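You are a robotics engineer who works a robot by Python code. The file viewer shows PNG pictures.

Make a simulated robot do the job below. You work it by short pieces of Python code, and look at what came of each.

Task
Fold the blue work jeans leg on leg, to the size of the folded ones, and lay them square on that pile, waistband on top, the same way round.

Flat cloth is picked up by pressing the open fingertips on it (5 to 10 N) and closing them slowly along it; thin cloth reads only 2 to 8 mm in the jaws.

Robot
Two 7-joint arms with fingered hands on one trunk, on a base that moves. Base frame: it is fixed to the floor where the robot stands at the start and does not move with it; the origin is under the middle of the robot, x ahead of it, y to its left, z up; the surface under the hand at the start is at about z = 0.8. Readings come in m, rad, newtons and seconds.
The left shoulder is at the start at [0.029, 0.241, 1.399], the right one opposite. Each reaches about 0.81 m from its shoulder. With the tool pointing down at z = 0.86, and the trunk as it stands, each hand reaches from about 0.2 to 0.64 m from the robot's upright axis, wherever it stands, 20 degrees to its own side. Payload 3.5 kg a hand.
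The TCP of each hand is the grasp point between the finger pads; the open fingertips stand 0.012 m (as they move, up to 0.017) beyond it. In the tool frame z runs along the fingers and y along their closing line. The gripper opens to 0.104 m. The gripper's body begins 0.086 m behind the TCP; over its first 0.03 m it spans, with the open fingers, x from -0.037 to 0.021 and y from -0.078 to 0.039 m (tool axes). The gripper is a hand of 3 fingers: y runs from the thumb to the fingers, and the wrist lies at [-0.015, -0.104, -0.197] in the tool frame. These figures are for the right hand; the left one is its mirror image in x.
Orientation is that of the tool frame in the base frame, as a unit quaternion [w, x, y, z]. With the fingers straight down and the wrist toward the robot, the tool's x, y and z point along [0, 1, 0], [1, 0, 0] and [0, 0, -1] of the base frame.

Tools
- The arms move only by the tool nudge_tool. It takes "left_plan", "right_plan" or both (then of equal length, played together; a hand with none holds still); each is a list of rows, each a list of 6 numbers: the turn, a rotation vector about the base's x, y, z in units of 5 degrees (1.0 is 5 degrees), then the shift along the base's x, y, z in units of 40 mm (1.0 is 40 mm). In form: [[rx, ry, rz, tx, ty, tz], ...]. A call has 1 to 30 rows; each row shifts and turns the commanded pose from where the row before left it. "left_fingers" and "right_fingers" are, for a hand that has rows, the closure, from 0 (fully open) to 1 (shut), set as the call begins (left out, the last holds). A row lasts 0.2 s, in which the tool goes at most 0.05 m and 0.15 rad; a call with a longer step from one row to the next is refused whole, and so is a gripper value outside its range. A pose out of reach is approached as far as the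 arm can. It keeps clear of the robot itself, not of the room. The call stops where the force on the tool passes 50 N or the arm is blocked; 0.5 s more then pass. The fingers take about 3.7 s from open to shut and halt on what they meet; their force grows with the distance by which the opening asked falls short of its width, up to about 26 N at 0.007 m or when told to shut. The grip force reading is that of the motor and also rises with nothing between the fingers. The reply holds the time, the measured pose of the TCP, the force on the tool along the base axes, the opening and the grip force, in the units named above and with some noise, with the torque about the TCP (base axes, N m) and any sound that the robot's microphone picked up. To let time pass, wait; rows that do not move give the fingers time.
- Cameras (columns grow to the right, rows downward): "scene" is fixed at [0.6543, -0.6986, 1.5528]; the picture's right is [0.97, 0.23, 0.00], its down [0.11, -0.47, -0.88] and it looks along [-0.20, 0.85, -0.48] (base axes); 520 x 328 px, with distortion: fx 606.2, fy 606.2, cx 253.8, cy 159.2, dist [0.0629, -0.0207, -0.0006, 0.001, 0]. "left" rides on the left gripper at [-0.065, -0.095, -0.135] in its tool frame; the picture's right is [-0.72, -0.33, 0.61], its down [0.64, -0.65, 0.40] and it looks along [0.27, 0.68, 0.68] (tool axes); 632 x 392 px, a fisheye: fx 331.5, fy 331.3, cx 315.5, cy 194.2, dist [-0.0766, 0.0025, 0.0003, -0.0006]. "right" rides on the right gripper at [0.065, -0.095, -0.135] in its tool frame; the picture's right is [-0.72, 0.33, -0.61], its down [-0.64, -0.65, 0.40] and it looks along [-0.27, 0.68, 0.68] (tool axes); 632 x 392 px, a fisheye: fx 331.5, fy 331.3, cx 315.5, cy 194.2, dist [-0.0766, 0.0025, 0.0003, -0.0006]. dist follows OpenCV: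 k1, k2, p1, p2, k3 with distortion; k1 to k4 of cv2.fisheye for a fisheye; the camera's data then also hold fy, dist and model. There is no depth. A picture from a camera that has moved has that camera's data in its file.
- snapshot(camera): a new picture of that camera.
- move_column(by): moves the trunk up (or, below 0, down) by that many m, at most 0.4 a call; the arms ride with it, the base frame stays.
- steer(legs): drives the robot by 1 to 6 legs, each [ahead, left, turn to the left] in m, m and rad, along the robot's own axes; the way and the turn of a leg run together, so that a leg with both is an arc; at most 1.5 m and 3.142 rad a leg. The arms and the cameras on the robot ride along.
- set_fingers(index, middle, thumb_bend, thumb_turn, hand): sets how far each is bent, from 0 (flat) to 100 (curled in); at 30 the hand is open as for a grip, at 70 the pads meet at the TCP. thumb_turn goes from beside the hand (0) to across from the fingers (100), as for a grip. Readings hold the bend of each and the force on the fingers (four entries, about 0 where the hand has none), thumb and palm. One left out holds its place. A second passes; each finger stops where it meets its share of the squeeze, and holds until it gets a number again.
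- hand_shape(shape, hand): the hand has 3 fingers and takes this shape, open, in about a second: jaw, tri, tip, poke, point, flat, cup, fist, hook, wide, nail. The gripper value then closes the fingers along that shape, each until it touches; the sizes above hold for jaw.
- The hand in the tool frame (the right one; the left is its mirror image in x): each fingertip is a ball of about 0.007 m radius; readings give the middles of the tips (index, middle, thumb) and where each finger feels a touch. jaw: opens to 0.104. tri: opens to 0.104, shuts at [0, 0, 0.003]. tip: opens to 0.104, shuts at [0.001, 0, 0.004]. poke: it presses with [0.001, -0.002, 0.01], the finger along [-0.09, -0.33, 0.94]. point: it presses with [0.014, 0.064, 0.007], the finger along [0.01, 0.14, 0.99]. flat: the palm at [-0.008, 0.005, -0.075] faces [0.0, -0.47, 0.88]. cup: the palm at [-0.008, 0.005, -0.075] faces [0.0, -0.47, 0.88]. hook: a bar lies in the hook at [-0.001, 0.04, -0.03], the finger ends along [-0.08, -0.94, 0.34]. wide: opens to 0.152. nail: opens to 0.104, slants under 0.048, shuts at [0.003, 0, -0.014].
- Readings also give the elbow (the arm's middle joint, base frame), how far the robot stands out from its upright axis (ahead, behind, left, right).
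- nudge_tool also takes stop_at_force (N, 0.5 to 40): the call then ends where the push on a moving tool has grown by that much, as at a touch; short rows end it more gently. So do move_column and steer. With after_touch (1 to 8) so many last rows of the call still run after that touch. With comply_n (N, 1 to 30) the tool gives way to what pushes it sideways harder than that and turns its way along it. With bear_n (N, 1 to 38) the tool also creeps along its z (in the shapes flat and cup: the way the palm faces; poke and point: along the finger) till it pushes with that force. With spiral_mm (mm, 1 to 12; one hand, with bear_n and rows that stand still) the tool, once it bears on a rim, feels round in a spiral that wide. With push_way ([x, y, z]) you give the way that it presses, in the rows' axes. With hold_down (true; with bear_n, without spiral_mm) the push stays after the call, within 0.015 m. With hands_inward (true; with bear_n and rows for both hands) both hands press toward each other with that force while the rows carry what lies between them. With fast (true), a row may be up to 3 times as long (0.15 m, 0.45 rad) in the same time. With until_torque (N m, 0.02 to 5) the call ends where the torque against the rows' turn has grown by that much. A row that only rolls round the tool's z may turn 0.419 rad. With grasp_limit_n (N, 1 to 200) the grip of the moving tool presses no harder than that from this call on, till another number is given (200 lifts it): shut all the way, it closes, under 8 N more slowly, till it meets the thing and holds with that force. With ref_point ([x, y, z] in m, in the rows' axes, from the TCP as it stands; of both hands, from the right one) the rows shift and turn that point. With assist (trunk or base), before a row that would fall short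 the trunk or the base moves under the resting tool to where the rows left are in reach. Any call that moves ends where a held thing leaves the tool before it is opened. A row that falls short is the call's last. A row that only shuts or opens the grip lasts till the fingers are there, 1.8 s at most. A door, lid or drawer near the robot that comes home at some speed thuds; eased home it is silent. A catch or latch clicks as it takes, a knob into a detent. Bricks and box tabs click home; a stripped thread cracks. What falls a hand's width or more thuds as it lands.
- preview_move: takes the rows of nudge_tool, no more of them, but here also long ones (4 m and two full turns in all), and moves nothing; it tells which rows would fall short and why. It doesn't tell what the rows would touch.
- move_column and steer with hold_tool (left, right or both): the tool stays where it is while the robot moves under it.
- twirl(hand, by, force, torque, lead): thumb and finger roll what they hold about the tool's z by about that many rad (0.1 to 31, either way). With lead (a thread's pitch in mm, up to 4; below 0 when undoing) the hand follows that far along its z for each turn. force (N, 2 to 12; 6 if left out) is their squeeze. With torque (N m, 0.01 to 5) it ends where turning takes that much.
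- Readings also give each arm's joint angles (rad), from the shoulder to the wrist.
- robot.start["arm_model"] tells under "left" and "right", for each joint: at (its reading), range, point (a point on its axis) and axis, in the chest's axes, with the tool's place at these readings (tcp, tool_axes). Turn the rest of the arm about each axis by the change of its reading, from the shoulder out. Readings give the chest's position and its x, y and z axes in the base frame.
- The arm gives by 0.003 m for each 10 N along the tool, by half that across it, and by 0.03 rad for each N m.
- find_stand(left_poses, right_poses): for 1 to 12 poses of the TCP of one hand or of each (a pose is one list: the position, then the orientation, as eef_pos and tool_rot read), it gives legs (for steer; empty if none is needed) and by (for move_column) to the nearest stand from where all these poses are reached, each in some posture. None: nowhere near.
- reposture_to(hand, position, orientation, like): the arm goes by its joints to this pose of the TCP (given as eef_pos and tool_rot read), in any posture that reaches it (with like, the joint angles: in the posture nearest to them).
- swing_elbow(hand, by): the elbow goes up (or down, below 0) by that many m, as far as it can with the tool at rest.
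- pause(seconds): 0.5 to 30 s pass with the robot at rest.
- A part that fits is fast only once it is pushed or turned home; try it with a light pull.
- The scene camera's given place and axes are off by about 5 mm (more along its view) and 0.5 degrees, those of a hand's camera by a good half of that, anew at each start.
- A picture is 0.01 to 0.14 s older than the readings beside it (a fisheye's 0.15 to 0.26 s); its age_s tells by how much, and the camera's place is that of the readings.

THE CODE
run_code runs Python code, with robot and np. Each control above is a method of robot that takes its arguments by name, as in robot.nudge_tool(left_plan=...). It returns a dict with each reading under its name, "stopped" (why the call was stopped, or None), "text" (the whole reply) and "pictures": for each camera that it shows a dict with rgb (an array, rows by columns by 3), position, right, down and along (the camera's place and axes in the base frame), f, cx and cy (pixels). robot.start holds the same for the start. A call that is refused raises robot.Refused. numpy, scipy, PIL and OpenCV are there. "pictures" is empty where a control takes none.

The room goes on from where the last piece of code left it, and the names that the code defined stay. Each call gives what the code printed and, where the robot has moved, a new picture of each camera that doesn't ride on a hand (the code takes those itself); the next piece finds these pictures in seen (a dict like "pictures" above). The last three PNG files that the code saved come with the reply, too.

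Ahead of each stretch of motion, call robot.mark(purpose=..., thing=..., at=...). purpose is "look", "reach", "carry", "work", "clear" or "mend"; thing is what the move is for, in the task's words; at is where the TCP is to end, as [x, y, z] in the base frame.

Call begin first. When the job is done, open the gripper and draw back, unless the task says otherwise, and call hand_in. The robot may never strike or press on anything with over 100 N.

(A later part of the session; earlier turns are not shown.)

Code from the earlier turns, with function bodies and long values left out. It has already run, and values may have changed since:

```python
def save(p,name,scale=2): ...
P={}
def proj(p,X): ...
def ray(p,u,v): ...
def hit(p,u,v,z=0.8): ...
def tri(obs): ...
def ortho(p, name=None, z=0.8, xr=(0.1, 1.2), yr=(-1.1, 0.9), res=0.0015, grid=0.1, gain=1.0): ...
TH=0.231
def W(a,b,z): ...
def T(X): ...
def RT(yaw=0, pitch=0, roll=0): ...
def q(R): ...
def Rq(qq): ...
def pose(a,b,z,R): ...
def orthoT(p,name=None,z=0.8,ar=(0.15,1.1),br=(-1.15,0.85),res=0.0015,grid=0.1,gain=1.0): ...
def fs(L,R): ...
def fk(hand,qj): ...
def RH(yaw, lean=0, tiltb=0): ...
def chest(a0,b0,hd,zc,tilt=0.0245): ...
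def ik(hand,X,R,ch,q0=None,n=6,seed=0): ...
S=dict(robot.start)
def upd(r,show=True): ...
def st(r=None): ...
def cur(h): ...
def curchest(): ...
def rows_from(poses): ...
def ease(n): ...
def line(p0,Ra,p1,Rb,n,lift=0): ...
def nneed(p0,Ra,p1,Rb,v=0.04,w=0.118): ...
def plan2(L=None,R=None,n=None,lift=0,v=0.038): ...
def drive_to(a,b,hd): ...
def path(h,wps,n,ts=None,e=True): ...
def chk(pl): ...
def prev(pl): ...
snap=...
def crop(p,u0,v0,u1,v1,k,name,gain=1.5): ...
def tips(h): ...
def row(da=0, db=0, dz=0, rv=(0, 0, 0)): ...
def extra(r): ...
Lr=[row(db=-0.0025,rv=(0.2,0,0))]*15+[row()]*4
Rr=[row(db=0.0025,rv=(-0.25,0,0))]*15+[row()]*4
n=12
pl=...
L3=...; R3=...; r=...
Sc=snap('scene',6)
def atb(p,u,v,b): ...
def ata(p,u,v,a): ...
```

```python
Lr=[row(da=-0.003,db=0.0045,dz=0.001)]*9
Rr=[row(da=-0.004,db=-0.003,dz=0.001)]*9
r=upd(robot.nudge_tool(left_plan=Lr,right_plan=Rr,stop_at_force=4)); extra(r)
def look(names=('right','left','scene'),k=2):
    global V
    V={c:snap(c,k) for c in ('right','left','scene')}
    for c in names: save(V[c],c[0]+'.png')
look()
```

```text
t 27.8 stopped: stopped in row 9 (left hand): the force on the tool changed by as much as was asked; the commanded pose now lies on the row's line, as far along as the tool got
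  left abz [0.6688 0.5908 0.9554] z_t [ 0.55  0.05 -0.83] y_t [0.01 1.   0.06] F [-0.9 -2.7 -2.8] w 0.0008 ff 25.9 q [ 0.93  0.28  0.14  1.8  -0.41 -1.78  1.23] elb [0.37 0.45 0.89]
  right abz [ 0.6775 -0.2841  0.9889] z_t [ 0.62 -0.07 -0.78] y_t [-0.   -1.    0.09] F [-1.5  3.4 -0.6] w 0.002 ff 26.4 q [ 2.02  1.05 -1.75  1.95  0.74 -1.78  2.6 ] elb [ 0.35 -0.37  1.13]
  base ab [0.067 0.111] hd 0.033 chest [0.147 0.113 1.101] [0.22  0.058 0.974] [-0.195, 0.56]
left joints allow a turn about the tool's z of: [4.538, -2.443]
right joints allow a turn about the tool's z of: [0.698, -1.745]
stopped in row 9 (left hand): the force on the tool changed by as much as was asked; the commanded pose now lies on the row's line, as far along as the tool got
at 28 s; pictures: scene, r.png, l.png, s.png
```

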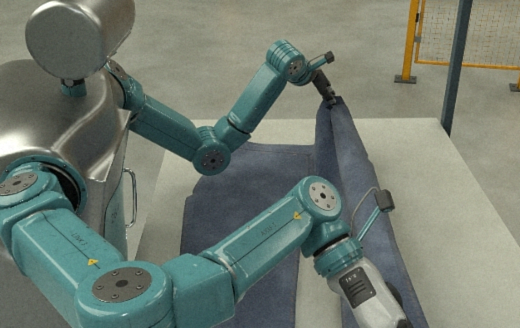

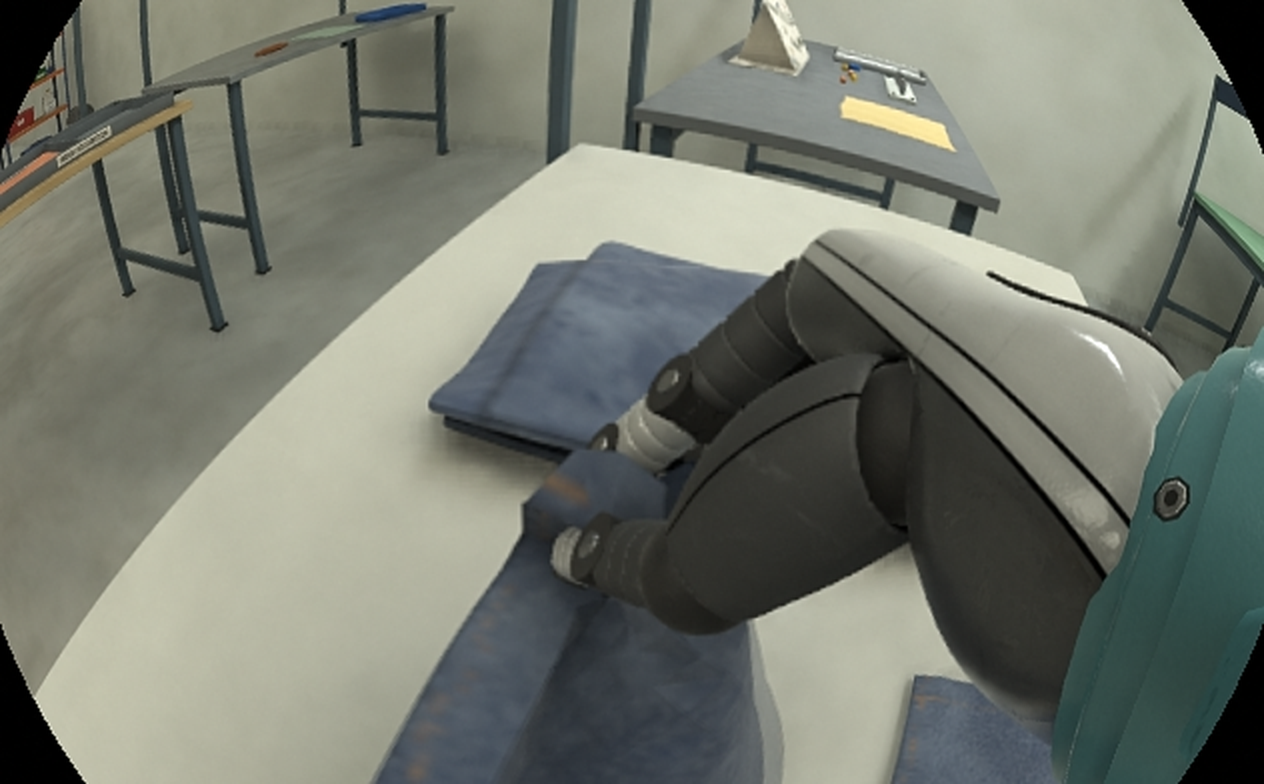

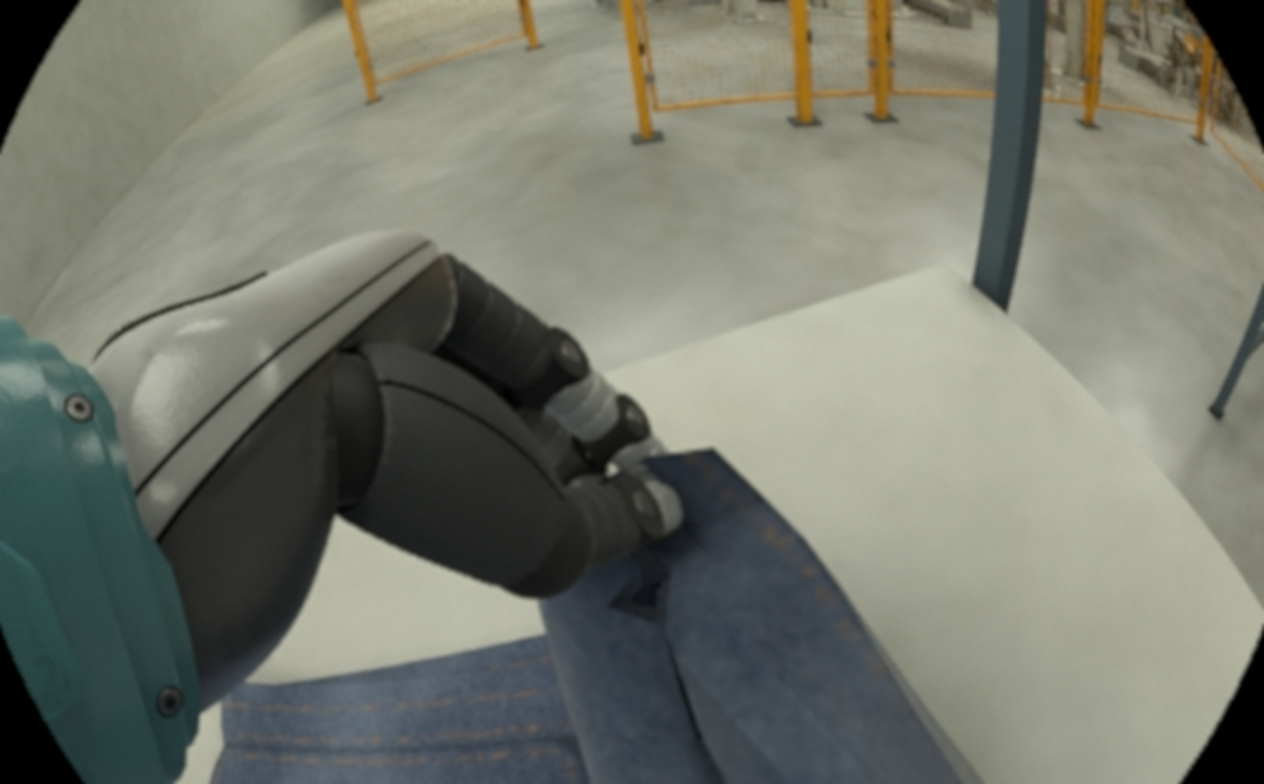

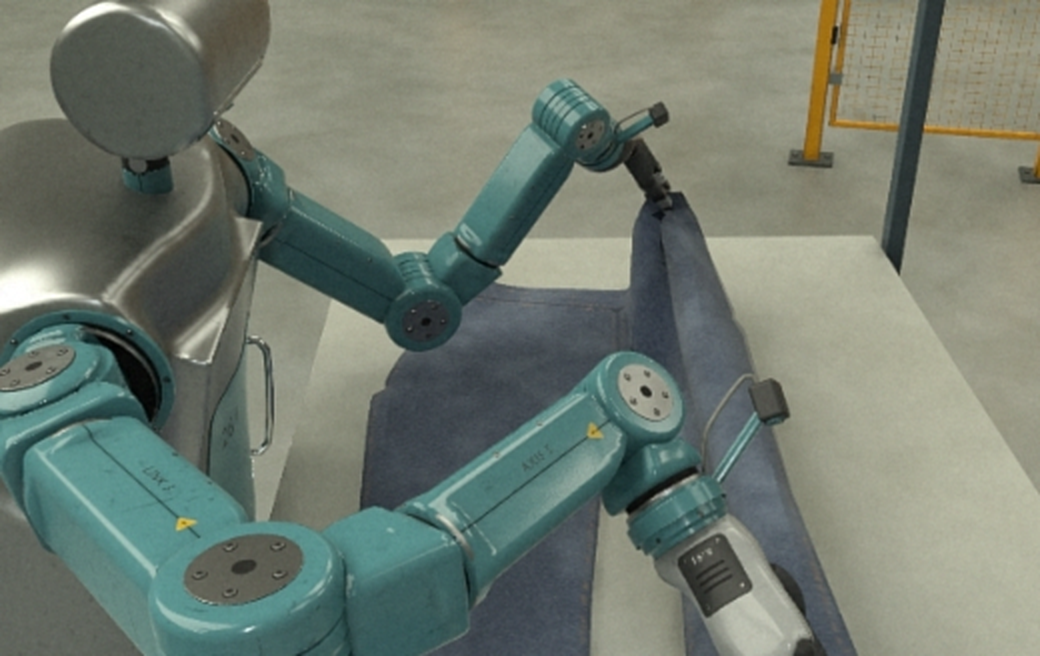

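```python
def base(): 
    x,y,hd=S['robot x, y, heading']; t=T([x,y,0]); return t[0],t[1],hd-TH
a0,b0,hd=base()
r=upd(robot.steer(legs=[drive_to(a0-0.17,b0,hd)])); extra(r)
look()
```

```text
t 32.7 stopped: None
  left abz [0.4998 0.5925 0.9548] z_t [ 0.55  0.05 -0.83] y_t [0.   1.   0.07] F [-0.7 -2.1 -2.5] w 0.0008 ff 25.5 q [ 0.93  0.27  0.13  1.8  -0.42 -1.77  1.23] elb [0.2  0.45 0.89]
  right abz [ 0.5094 -0.2822  0.9886] z_t [ 0.62 -0.07 -0.78] y_t [ 0.   -1.    0.09] F [-1.   3.  -0.9] w 0.002 ff 26.0 q [ 2.02  1.05 -1.75  1.95  0.74 -1.78  2.6 ] elb [ 0.18 -0.37  1.13]
  base ab [-0.105  0.109] hd 0.03 chest [-0.022  0.113  1.1  ] [0.22  0.059 0.974] [-0.194, 0.56]
at 33 s; pictures: scene, r.png, l.png, s.png
```

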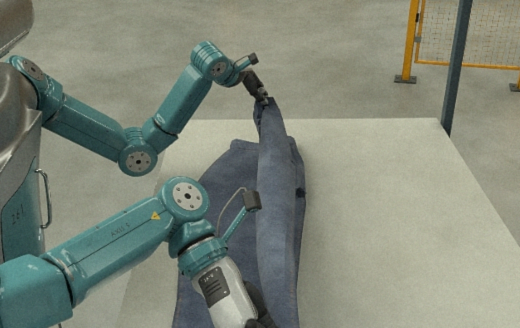

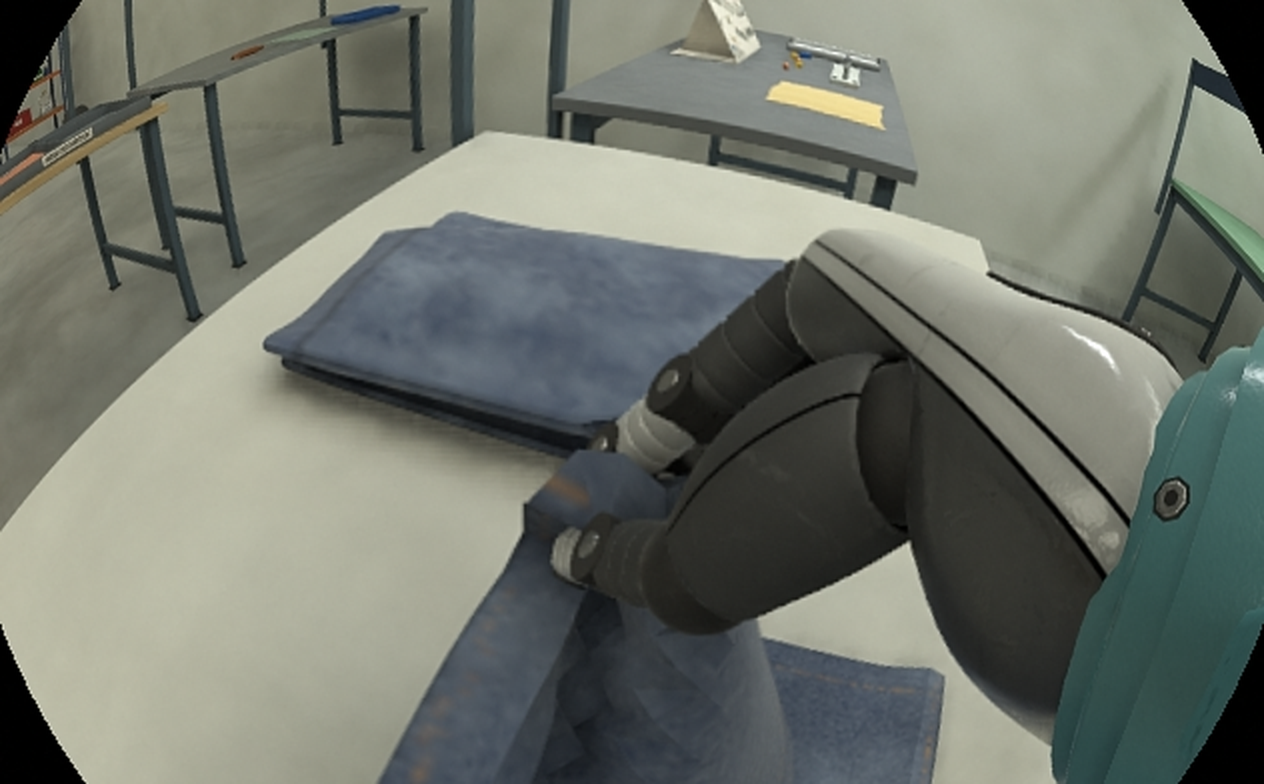

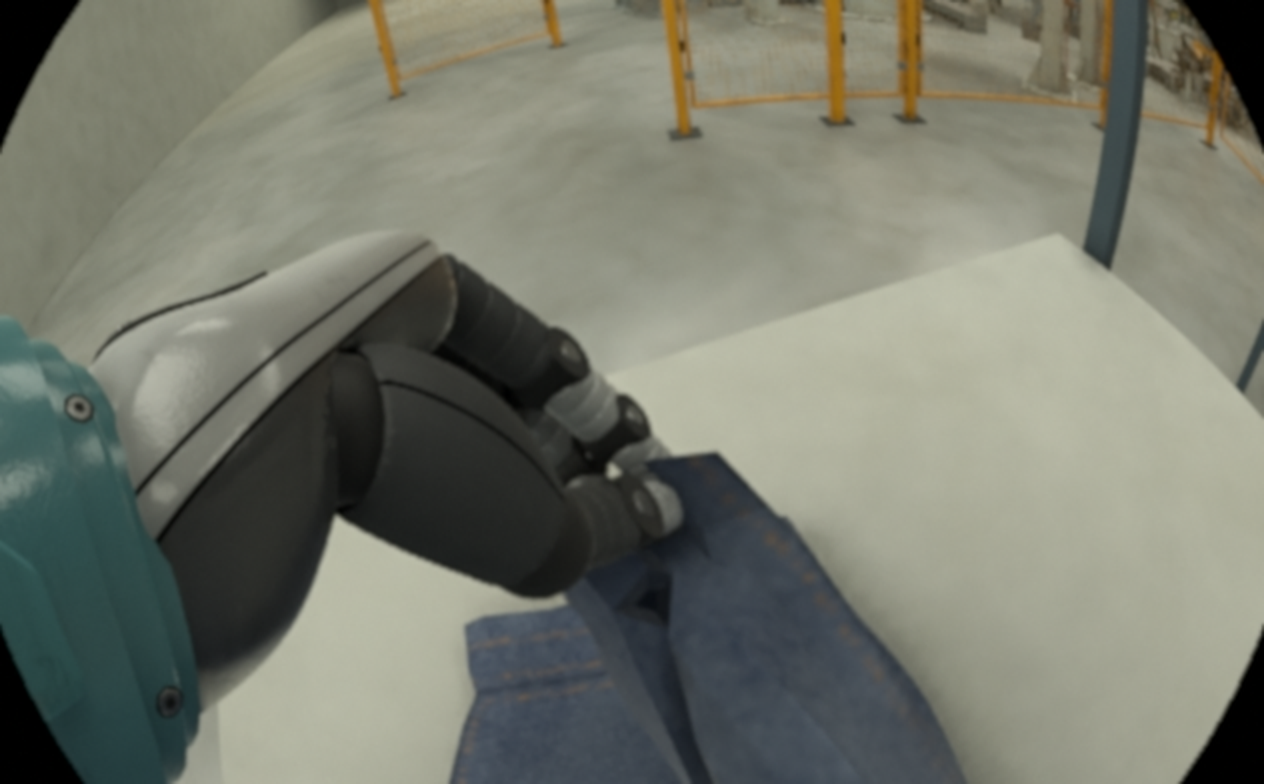

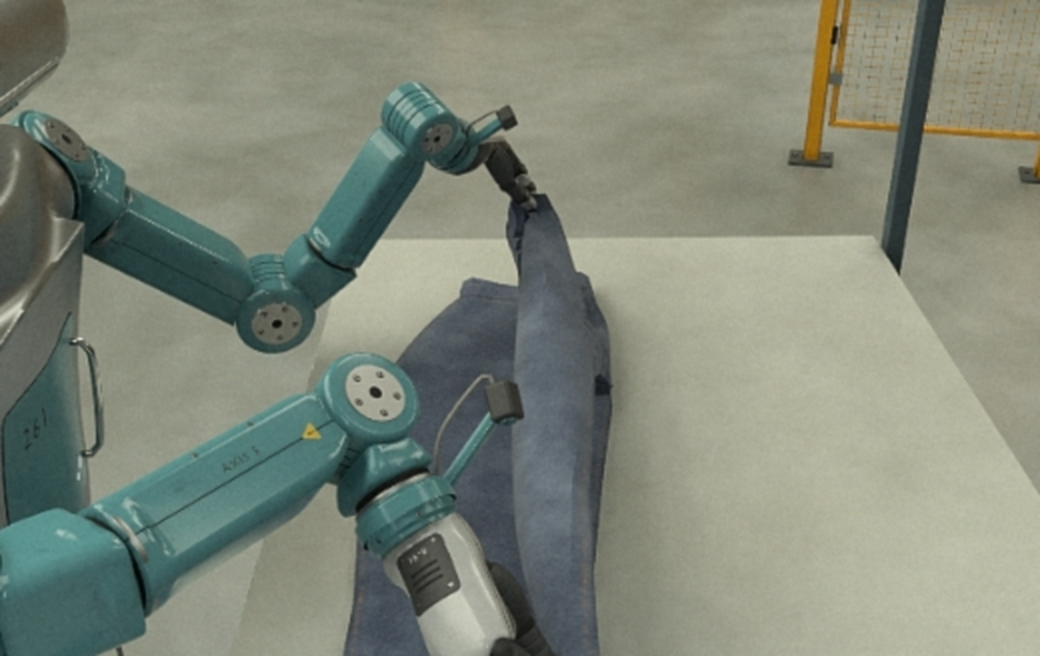

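```python
n=14
pl={'left_plan':rows_from(path('left',[(W(0.475,0.594,0.92),RH(90,38,4)),(W(0.44,0.596,0.875),RH(90,44,4)),(W(0.42,0.598,0.835),RH(90,48,4))],n,ts=[0,0.25,0.62,1])),
    'right_plan':rows_from(path('right',[(W(0.485,-0.283,0.95),RH(-90,41,-5)),(W(0.42,-0.284,0.893),RH(-90,45,-5)),(W(0.355,-0.285,0.833),RH(-90,48,-5))],n,ts=[0,0.25,0.62,1]))}
if prev(pl):
    r=upd(robot.nudge_tool(**pl)); extra(r); look()
```

```text
left_plan 14 max step 0.014 m 0.025 rad
right_plan 14 max step 0.022 m 0.017 rad
every row is in reach
t 40.2 stopped: None
  left abz [0.4197 0.5963 0.8358] z_t [ 0.74  0.04 -0.67] y_t [0.01 1.   0.07] F [-1.5 -2.4 -1.5] w 0.0004 ff 25.4 q [ 0.28  0.22  0.3   2.11 -0.3  -1.29  1.52] elb [0.03 0.43 0.8 ]
  right abz [ 0.3553 -0.2831  0.8339] z_t [ 0.74 -0.05 -0.67] y_t [ 0.   -1.    0.08] F [0.7 4.3 1.3] w 0.002 ff 26.0 q [ 0.9   1.34 -1.32  2.46 -0.   -1.84  3.01] elb [ 0.08 -0.41  1.02]
  base ab [-0.105  0.109] hd 0.03 chest [-0.022  0.113  1.1  ] [0.22  0.059 0.974] [-0.194, 0.56]
left joints allow a turn about the tool's z of: [5.934, -4.014]
right joints allow a turn about the tool's z of: [0.0, -4.189]
at 40 s; pictures: scene, r.png, l.png, s.png
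```

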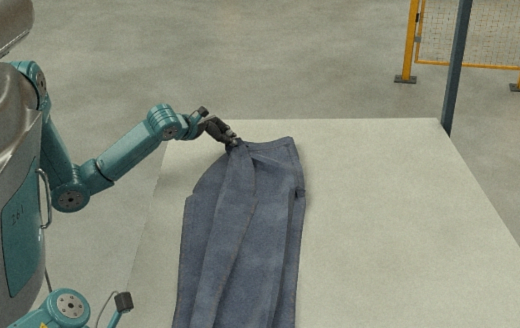

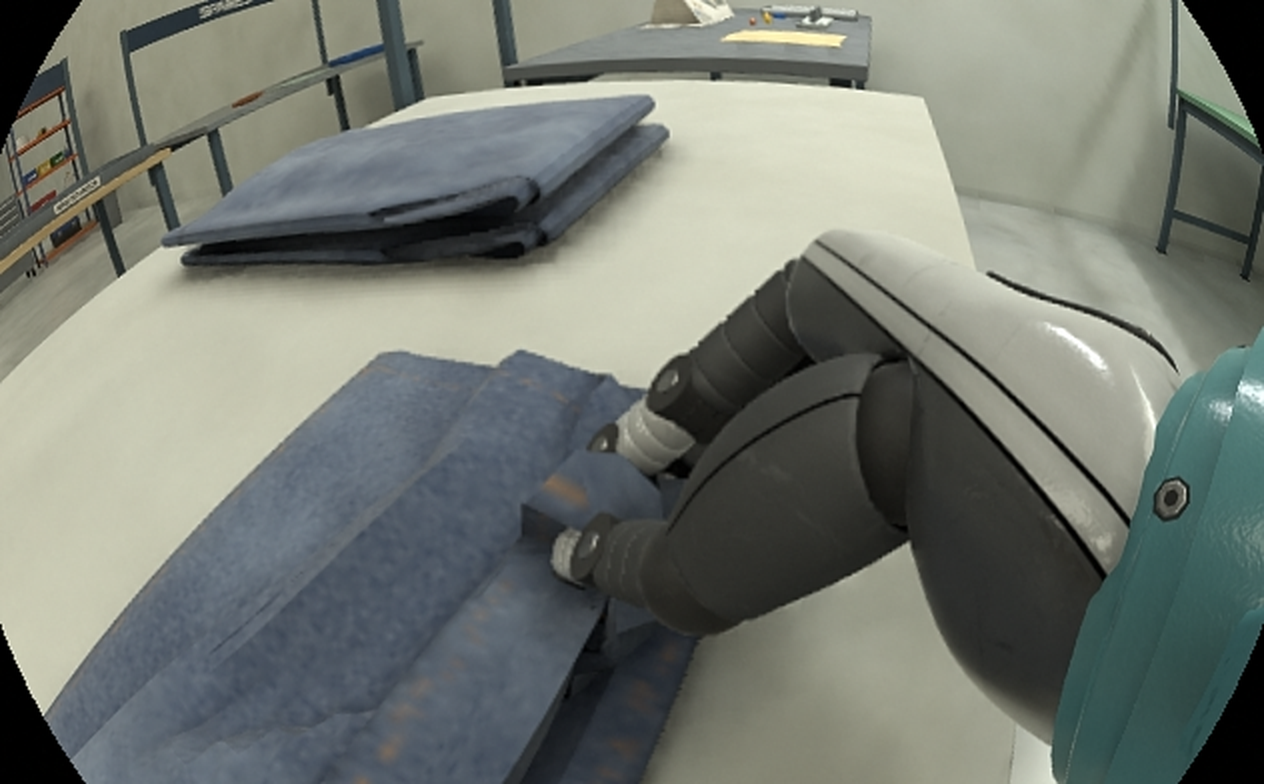

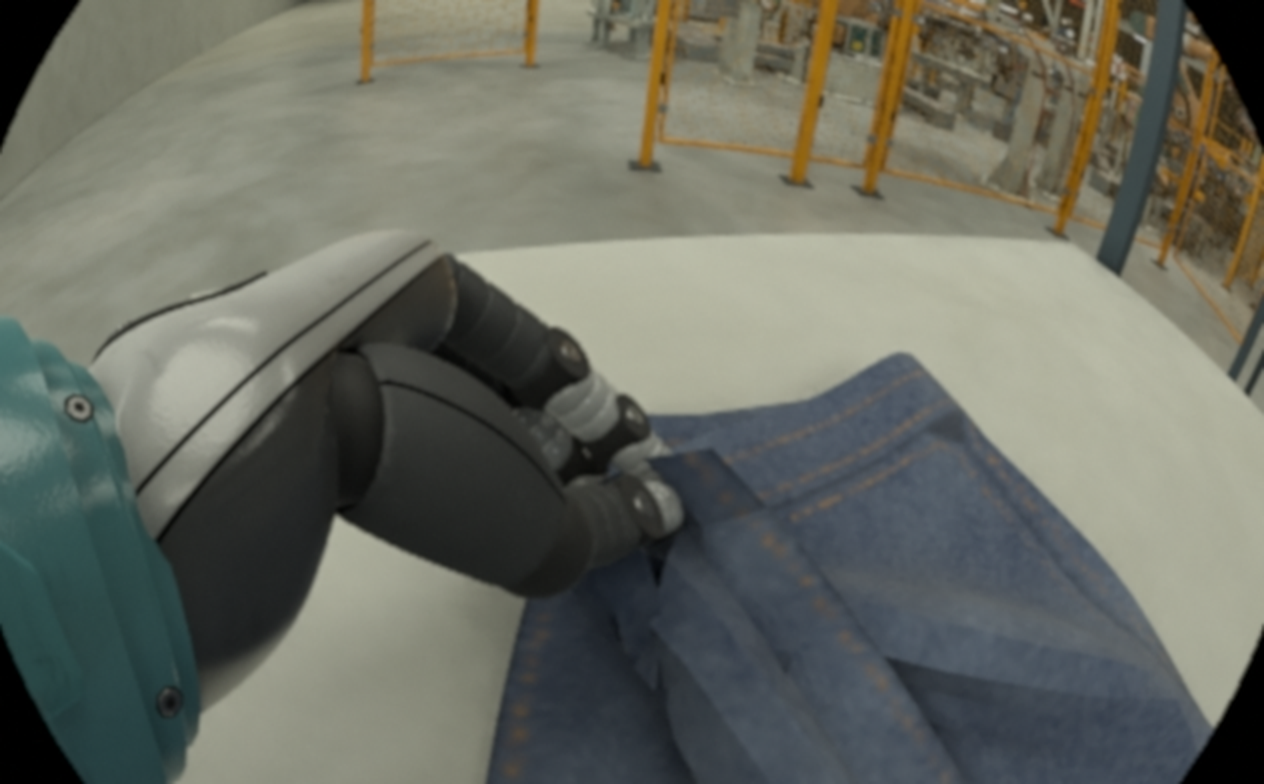

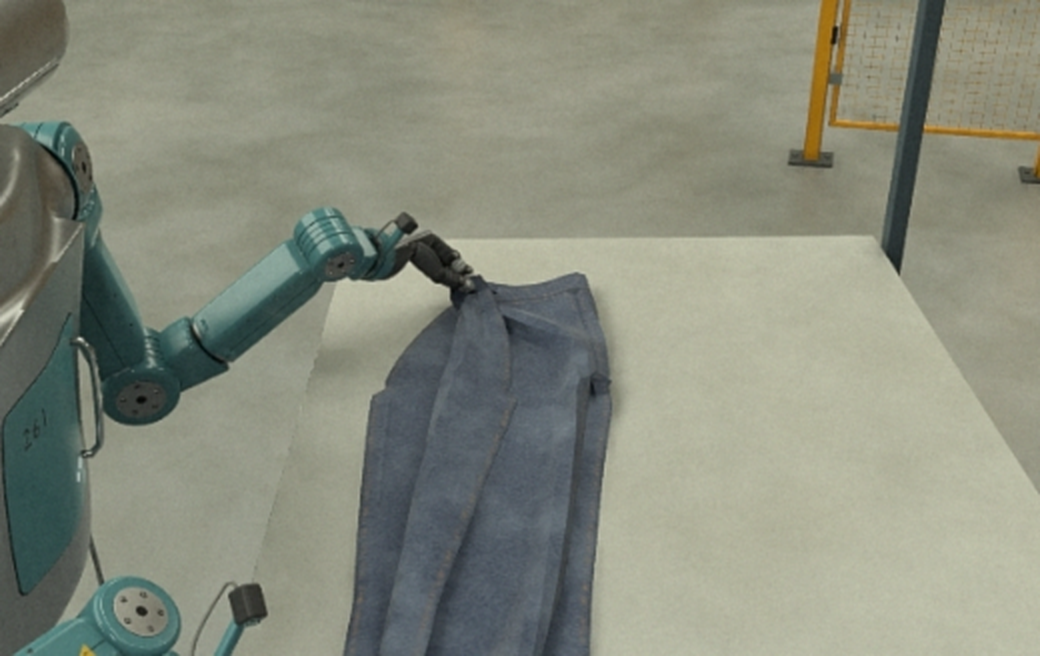

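```python
look(k=5,names=())
orthoT(V['scene'],'o_s.png',z=0.81,br=(-0.1,0.8),ar=(0.2,0.75),res=0.0008,grid=0.05,gain=1.4)
orthoT(V['right'],'o_r.png',z=0.81,br=(-0.5,-0.1),ar=(0.2,0.75),res=0.0007,grid=0.05,gain=1.4)
orthoT(V['left'],'o_l.png',z=0.81,br=(0.35,0.8),ar=(0.2,0.75),res=0.0007,grid=0.05,gain=1.4)
```

```text
at 40 s; pictures: o_s.png, o_r.png, o_l.png
```

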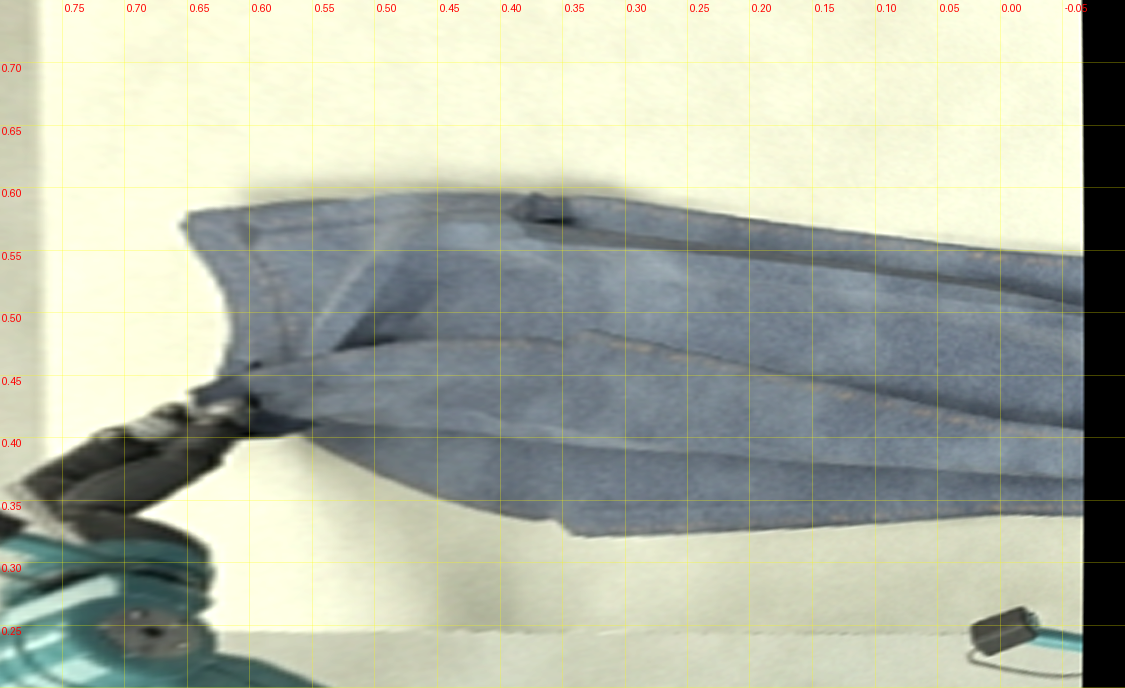

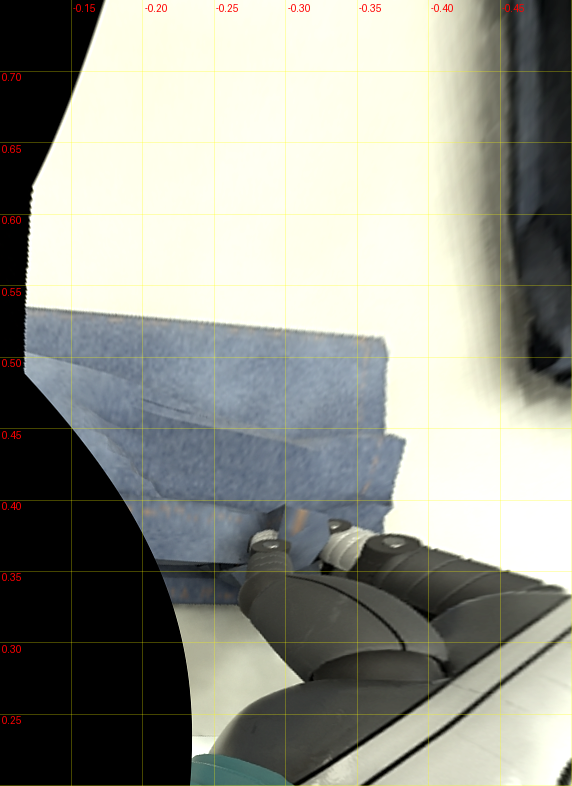

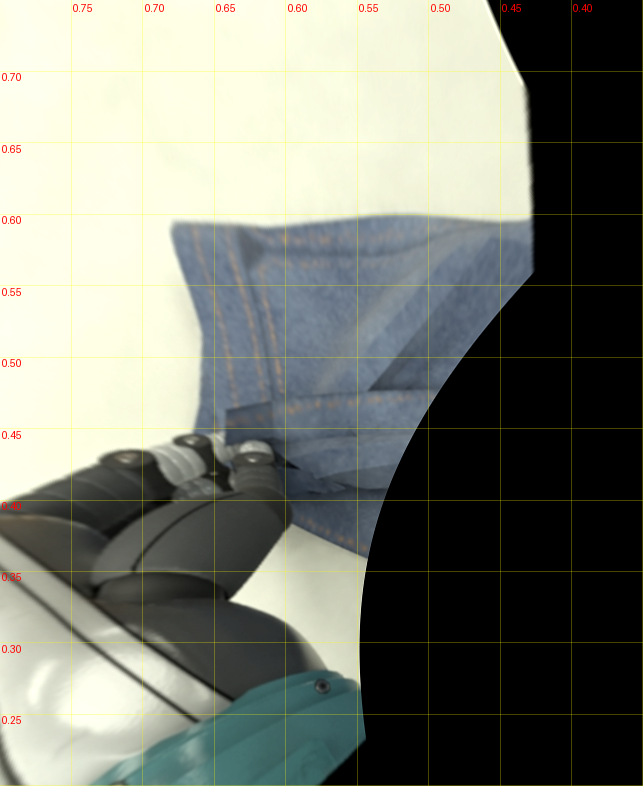

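```python
robot.mark(purpose='mend',thing='top leg of the blue work jeans, laid too near',at=[float(v) for v in W(0.408,-0.285,0.833)])
n=14
pl={'left_plan':rows_from(path('left',[(W(0.49,0.597,0.915),RH(90,44,4)),(W(0.60,0.597,0.965),RH(90,40,4))],n,ts=[0,0.5,1])),
    'right_plan':rows_from(path('right',[(W(0.44,-0.285,0.94),RH(-90,44,-5)),(W(0.59,-0.285,1.01),RH(-90,42,-5))],n,ts=[0,0.5,1]))}
if prev(pl):
    r=upd(robot.nudge_tool(**pl)); extra(r); look()
```

```text
left_plan 14 max step 0.020 m 0.013 rad
right_plan 14 max step 0.027 m 0.013 rad
every row is in reach
t 43.5 stopped: None
  left abz [0.5993 0.5965 0.9639] z_t [ 0.64  0.05 -0.76] y_t [0.   1.   0.07] F [-1.7 -3.5 -2.9] w 0.0004 ff 26.5 q [ 1.13  0.26  0.05  1.35 -0.42 -1.47  1.43] elb [0.23 0.44 0.94]
  right abz [ 0.5892 -0.285   1.0093] z_t [ 0.67 -0.07 -0.74] y_t [-0.   -1.    0.09] F [-1.6  4.9 -1. ] w 0.002 ff 26.2 q [ 1.55  0.83 -1.07  1.6   0.36 -1.78  2.23] elb [ 0.23 -0.32  1.05]
  base ab [-0.105  0.109] hd 0.03 chest [-0.023  0.113  1.101] [0.219 0.059 0.974] [-0.194, 0.56]
left joints allow a turn about the tool's z of: [1.745, -1.047]
right joints allow a turn about the tool's z of: [1.222, -1.745]
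at 44 s; pictures: scene, r.png, l.png, s.png
```

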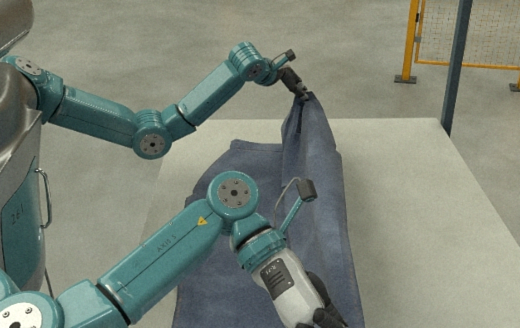

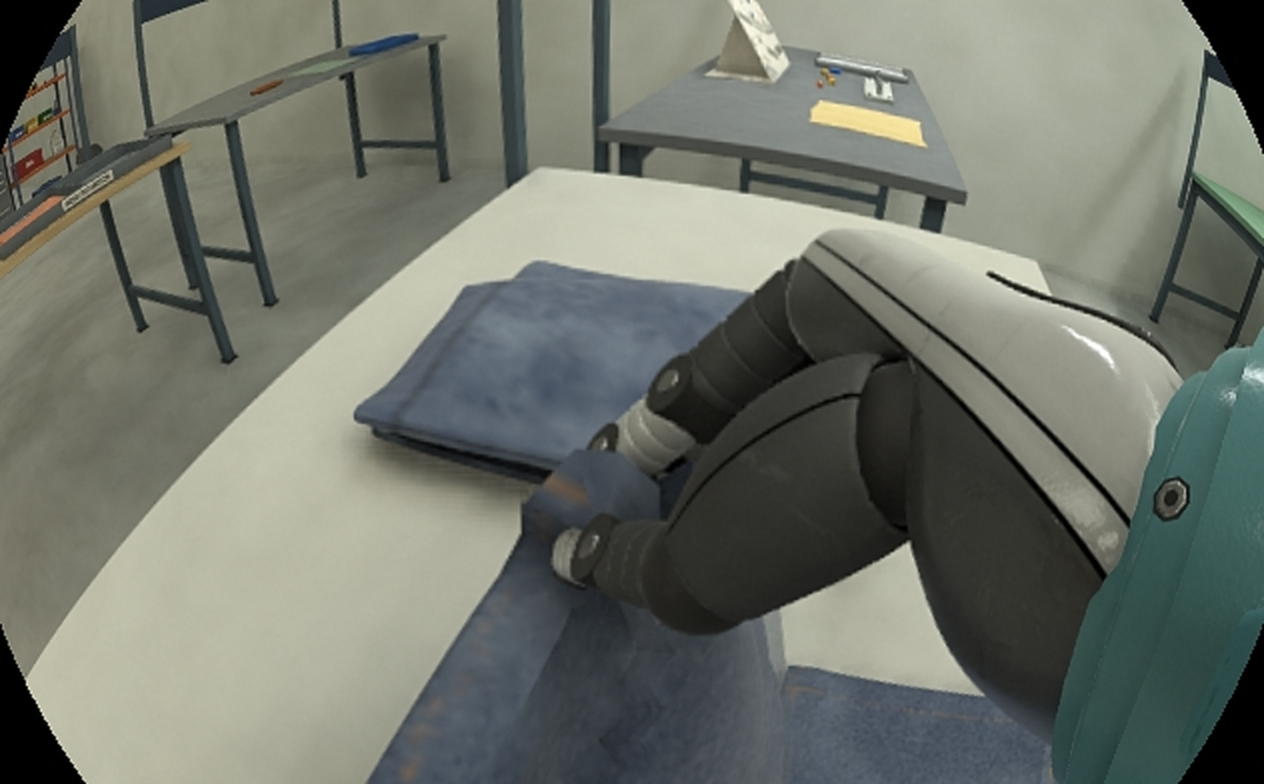

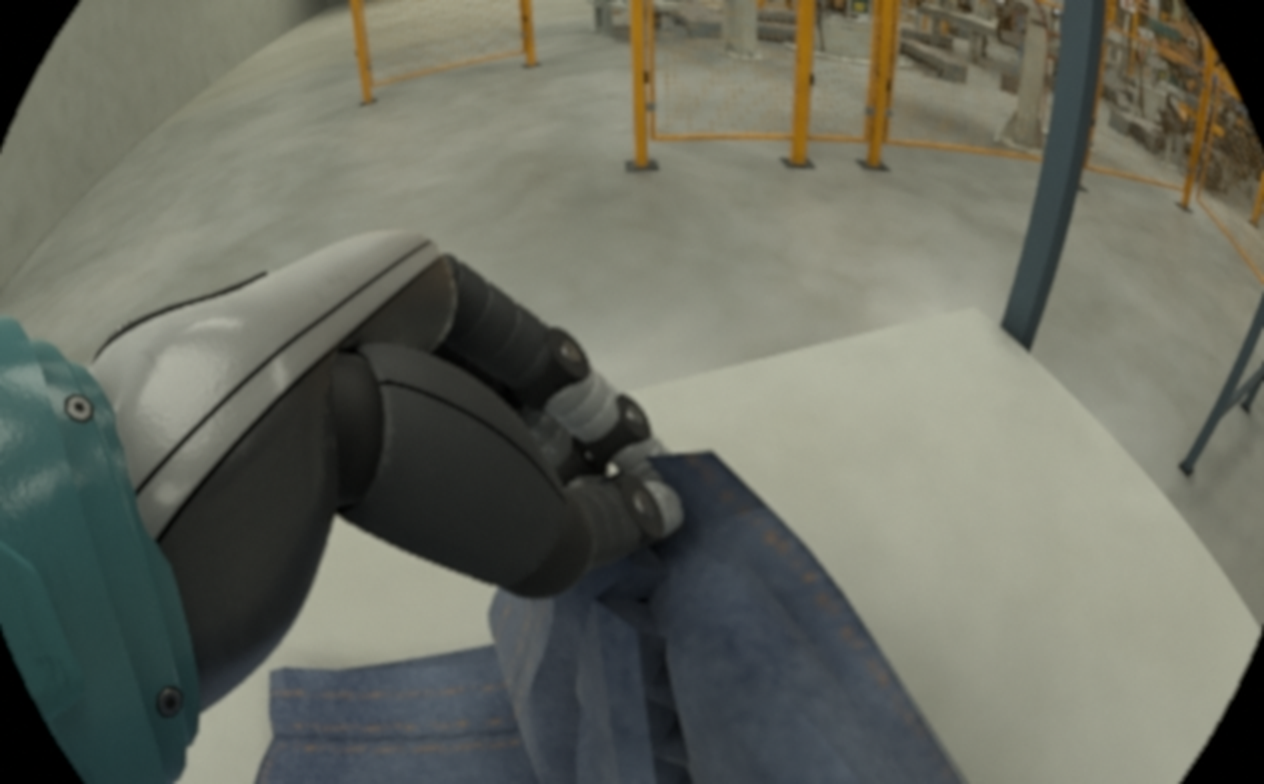

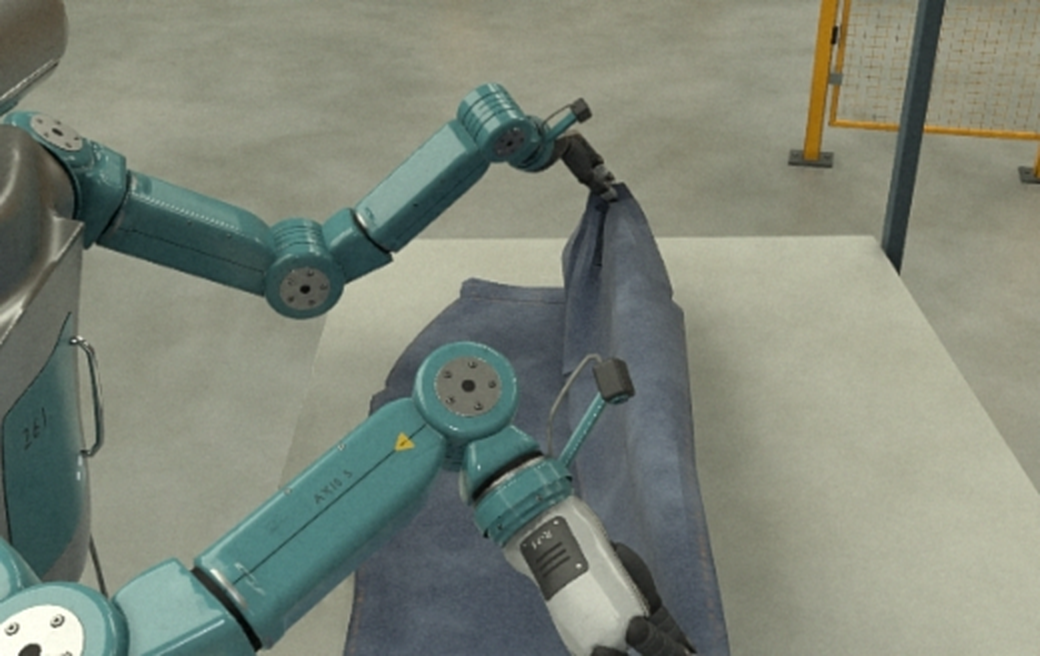

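```python
print(atb(V['scene'],339,151,0.37))
def track(h,poses):
    ch=curchest(); qq=np.array(S[h+'_joint angles']); out=[]
    for p_,R_ in poses:
        e,qq=ik(h,p_,R_,ch,q0=qq,n=1); _,_,pts=fk(h,qq)
        out.append((round(e,3),qq.round(2),T(ch[0]+ch[1]@pts[3]).round(2),T(ch[0]+ch[1]@pts[5]).round(2)))
    return out
for lean in [90,105,120]:
    pL=path('left',[(W(0.555,0.597,0.955),RH(90,lean,4))],14); pR=path('right',[(W(0.54,-0.285,0.99),RH(-90,lean,-5))],14)
    prev({'left_plan':rows_from(pL),'right_plan':rows_from(pR)})
    print(track('left',pL)[-1]);print(track('right',pR)[-1])
```

```text
[0.66745679 0.37       0.91475178]
left_plan 14 max step 0.004 m 0.078 rad
right_plan 14 max step 0.005 m 0.075 rad
every row is in reach
(np.float64(0.0), array([ 0.6 ,  0.06,  0.37,  1.7 , -0.54, -0.49,  1.9 ]), array([0.12, 0.39, 0.83]), array([0.36, 0.49, 0.93]))
(np.float64(0.0), array([ 0.71,  0.92, -0.64,  1.98, -0.57, -1.38,  2.91]), array([ 0.12, -0.35,  0.93]), array([ 0.34, -0.18,  0.97]))
left_plan 14 max step 0.004 m 0.101 rad
right_plan 14 max step 0.005 m 0.098 rad
every row is in reach
(np.float64(0.0), array([ 0.68, -0.12,  0.6 ,  1.53, -0.71, -0.02,  2.03]), array([0.14, 0.34, 0.83]), array([0.37, 0.5 , 0.88]))
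(np.float64(0.0), array([ 0.44,  0.47, -0.16,  1.84, -1.09, -0.91,  2.96]), array([ 0.09, -0.26,  0.84]), array([ 0.35, -0.19,  0.92]))
left_plan 14 max step 0.004 m 0.124 rad
right_plan 14 max step 0.005 m 0.121 rad
right hand would fall short: row 13, 14 (row 13: joint 7 at its end (1 is at the shoulder); short by 0.003 m and 0.07 rad; another posture of the arm reaches the last pose; with assist the robot looks for a place from which the rows are in reach)
(np.float64(0.0), array([ 0.82, -0.18,  0.84,  1.27, -0.63,  0.45,  1.94]), array([0.17, 0.33, 0.86]), array([0.39, 0.5 , 0.84]))
(np.float64(0.028), array([ 0.54, -0.21,  0.47,  1.79, -1.57, -0.12,  2.97]), array([ 0.12, -0.07,  0.82]), array([ 0.36, -0.19,  0.9 ]))
at 46 s; pictures: scene
```

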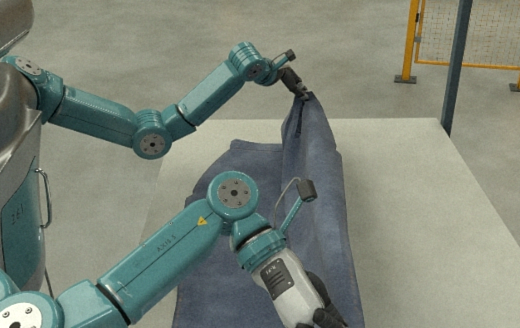

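```python
pL=path('left',[(W(0.55,0.598,0.96),RH(90,95,4))],11); pR=path('right',[(W(0.535,-0.285,0.99),RH(-90,100,-5))],11)
pl={'left_plan':rows_from(pL),'right_plan':rows_from(pR)}
if prev(pl):
    r=upd(robot.nudge_tool(**pl)); extra(r); look()
```

```text
left_plan 11 max step 0.006 m 0.109 rad
right_plan 11 max step 0.007 m 0.115 rad
every row is in reach
t 48.3 stopped: None
  left abz [0.5504 0.5983 0.9609] z_t [ 1.   -0.    0.09] y_t [-0.    1.    0.07] F [-0.9 -1.3 -5.9] w 0.0 ff 26.1 q [ 0.54  0.18  0.25  1.68 -0.75 -0.49  2.31] elb [0.1  0.42 0.82]
  right abz [ 0.5344 -0.2855  0.9904] z_t [0.99 0.02 0.17] y_t [ 0.   -1.    0.09] F [-0.9  3.5 -0.4] w 0.002 ff 26.3 q [ 0.53  0.77 -0.44  1.92 -0.84 -1.21  3.  ] elb [ 0.1  -0.33  0.89]
  base ab [-0.105  0.109] hd 0.03 chest [-0.022  0.113  1.1  ] [0.22  0.059 0.974] [-0.194, 0.56]
left joints allow a turn about the tool's z of: [0.175, -3.316]
right joints allow a turn about the tool's z of: [2.793, -3.316]
at 49 s; pictures: scene, r.png, l.png, s.png
```

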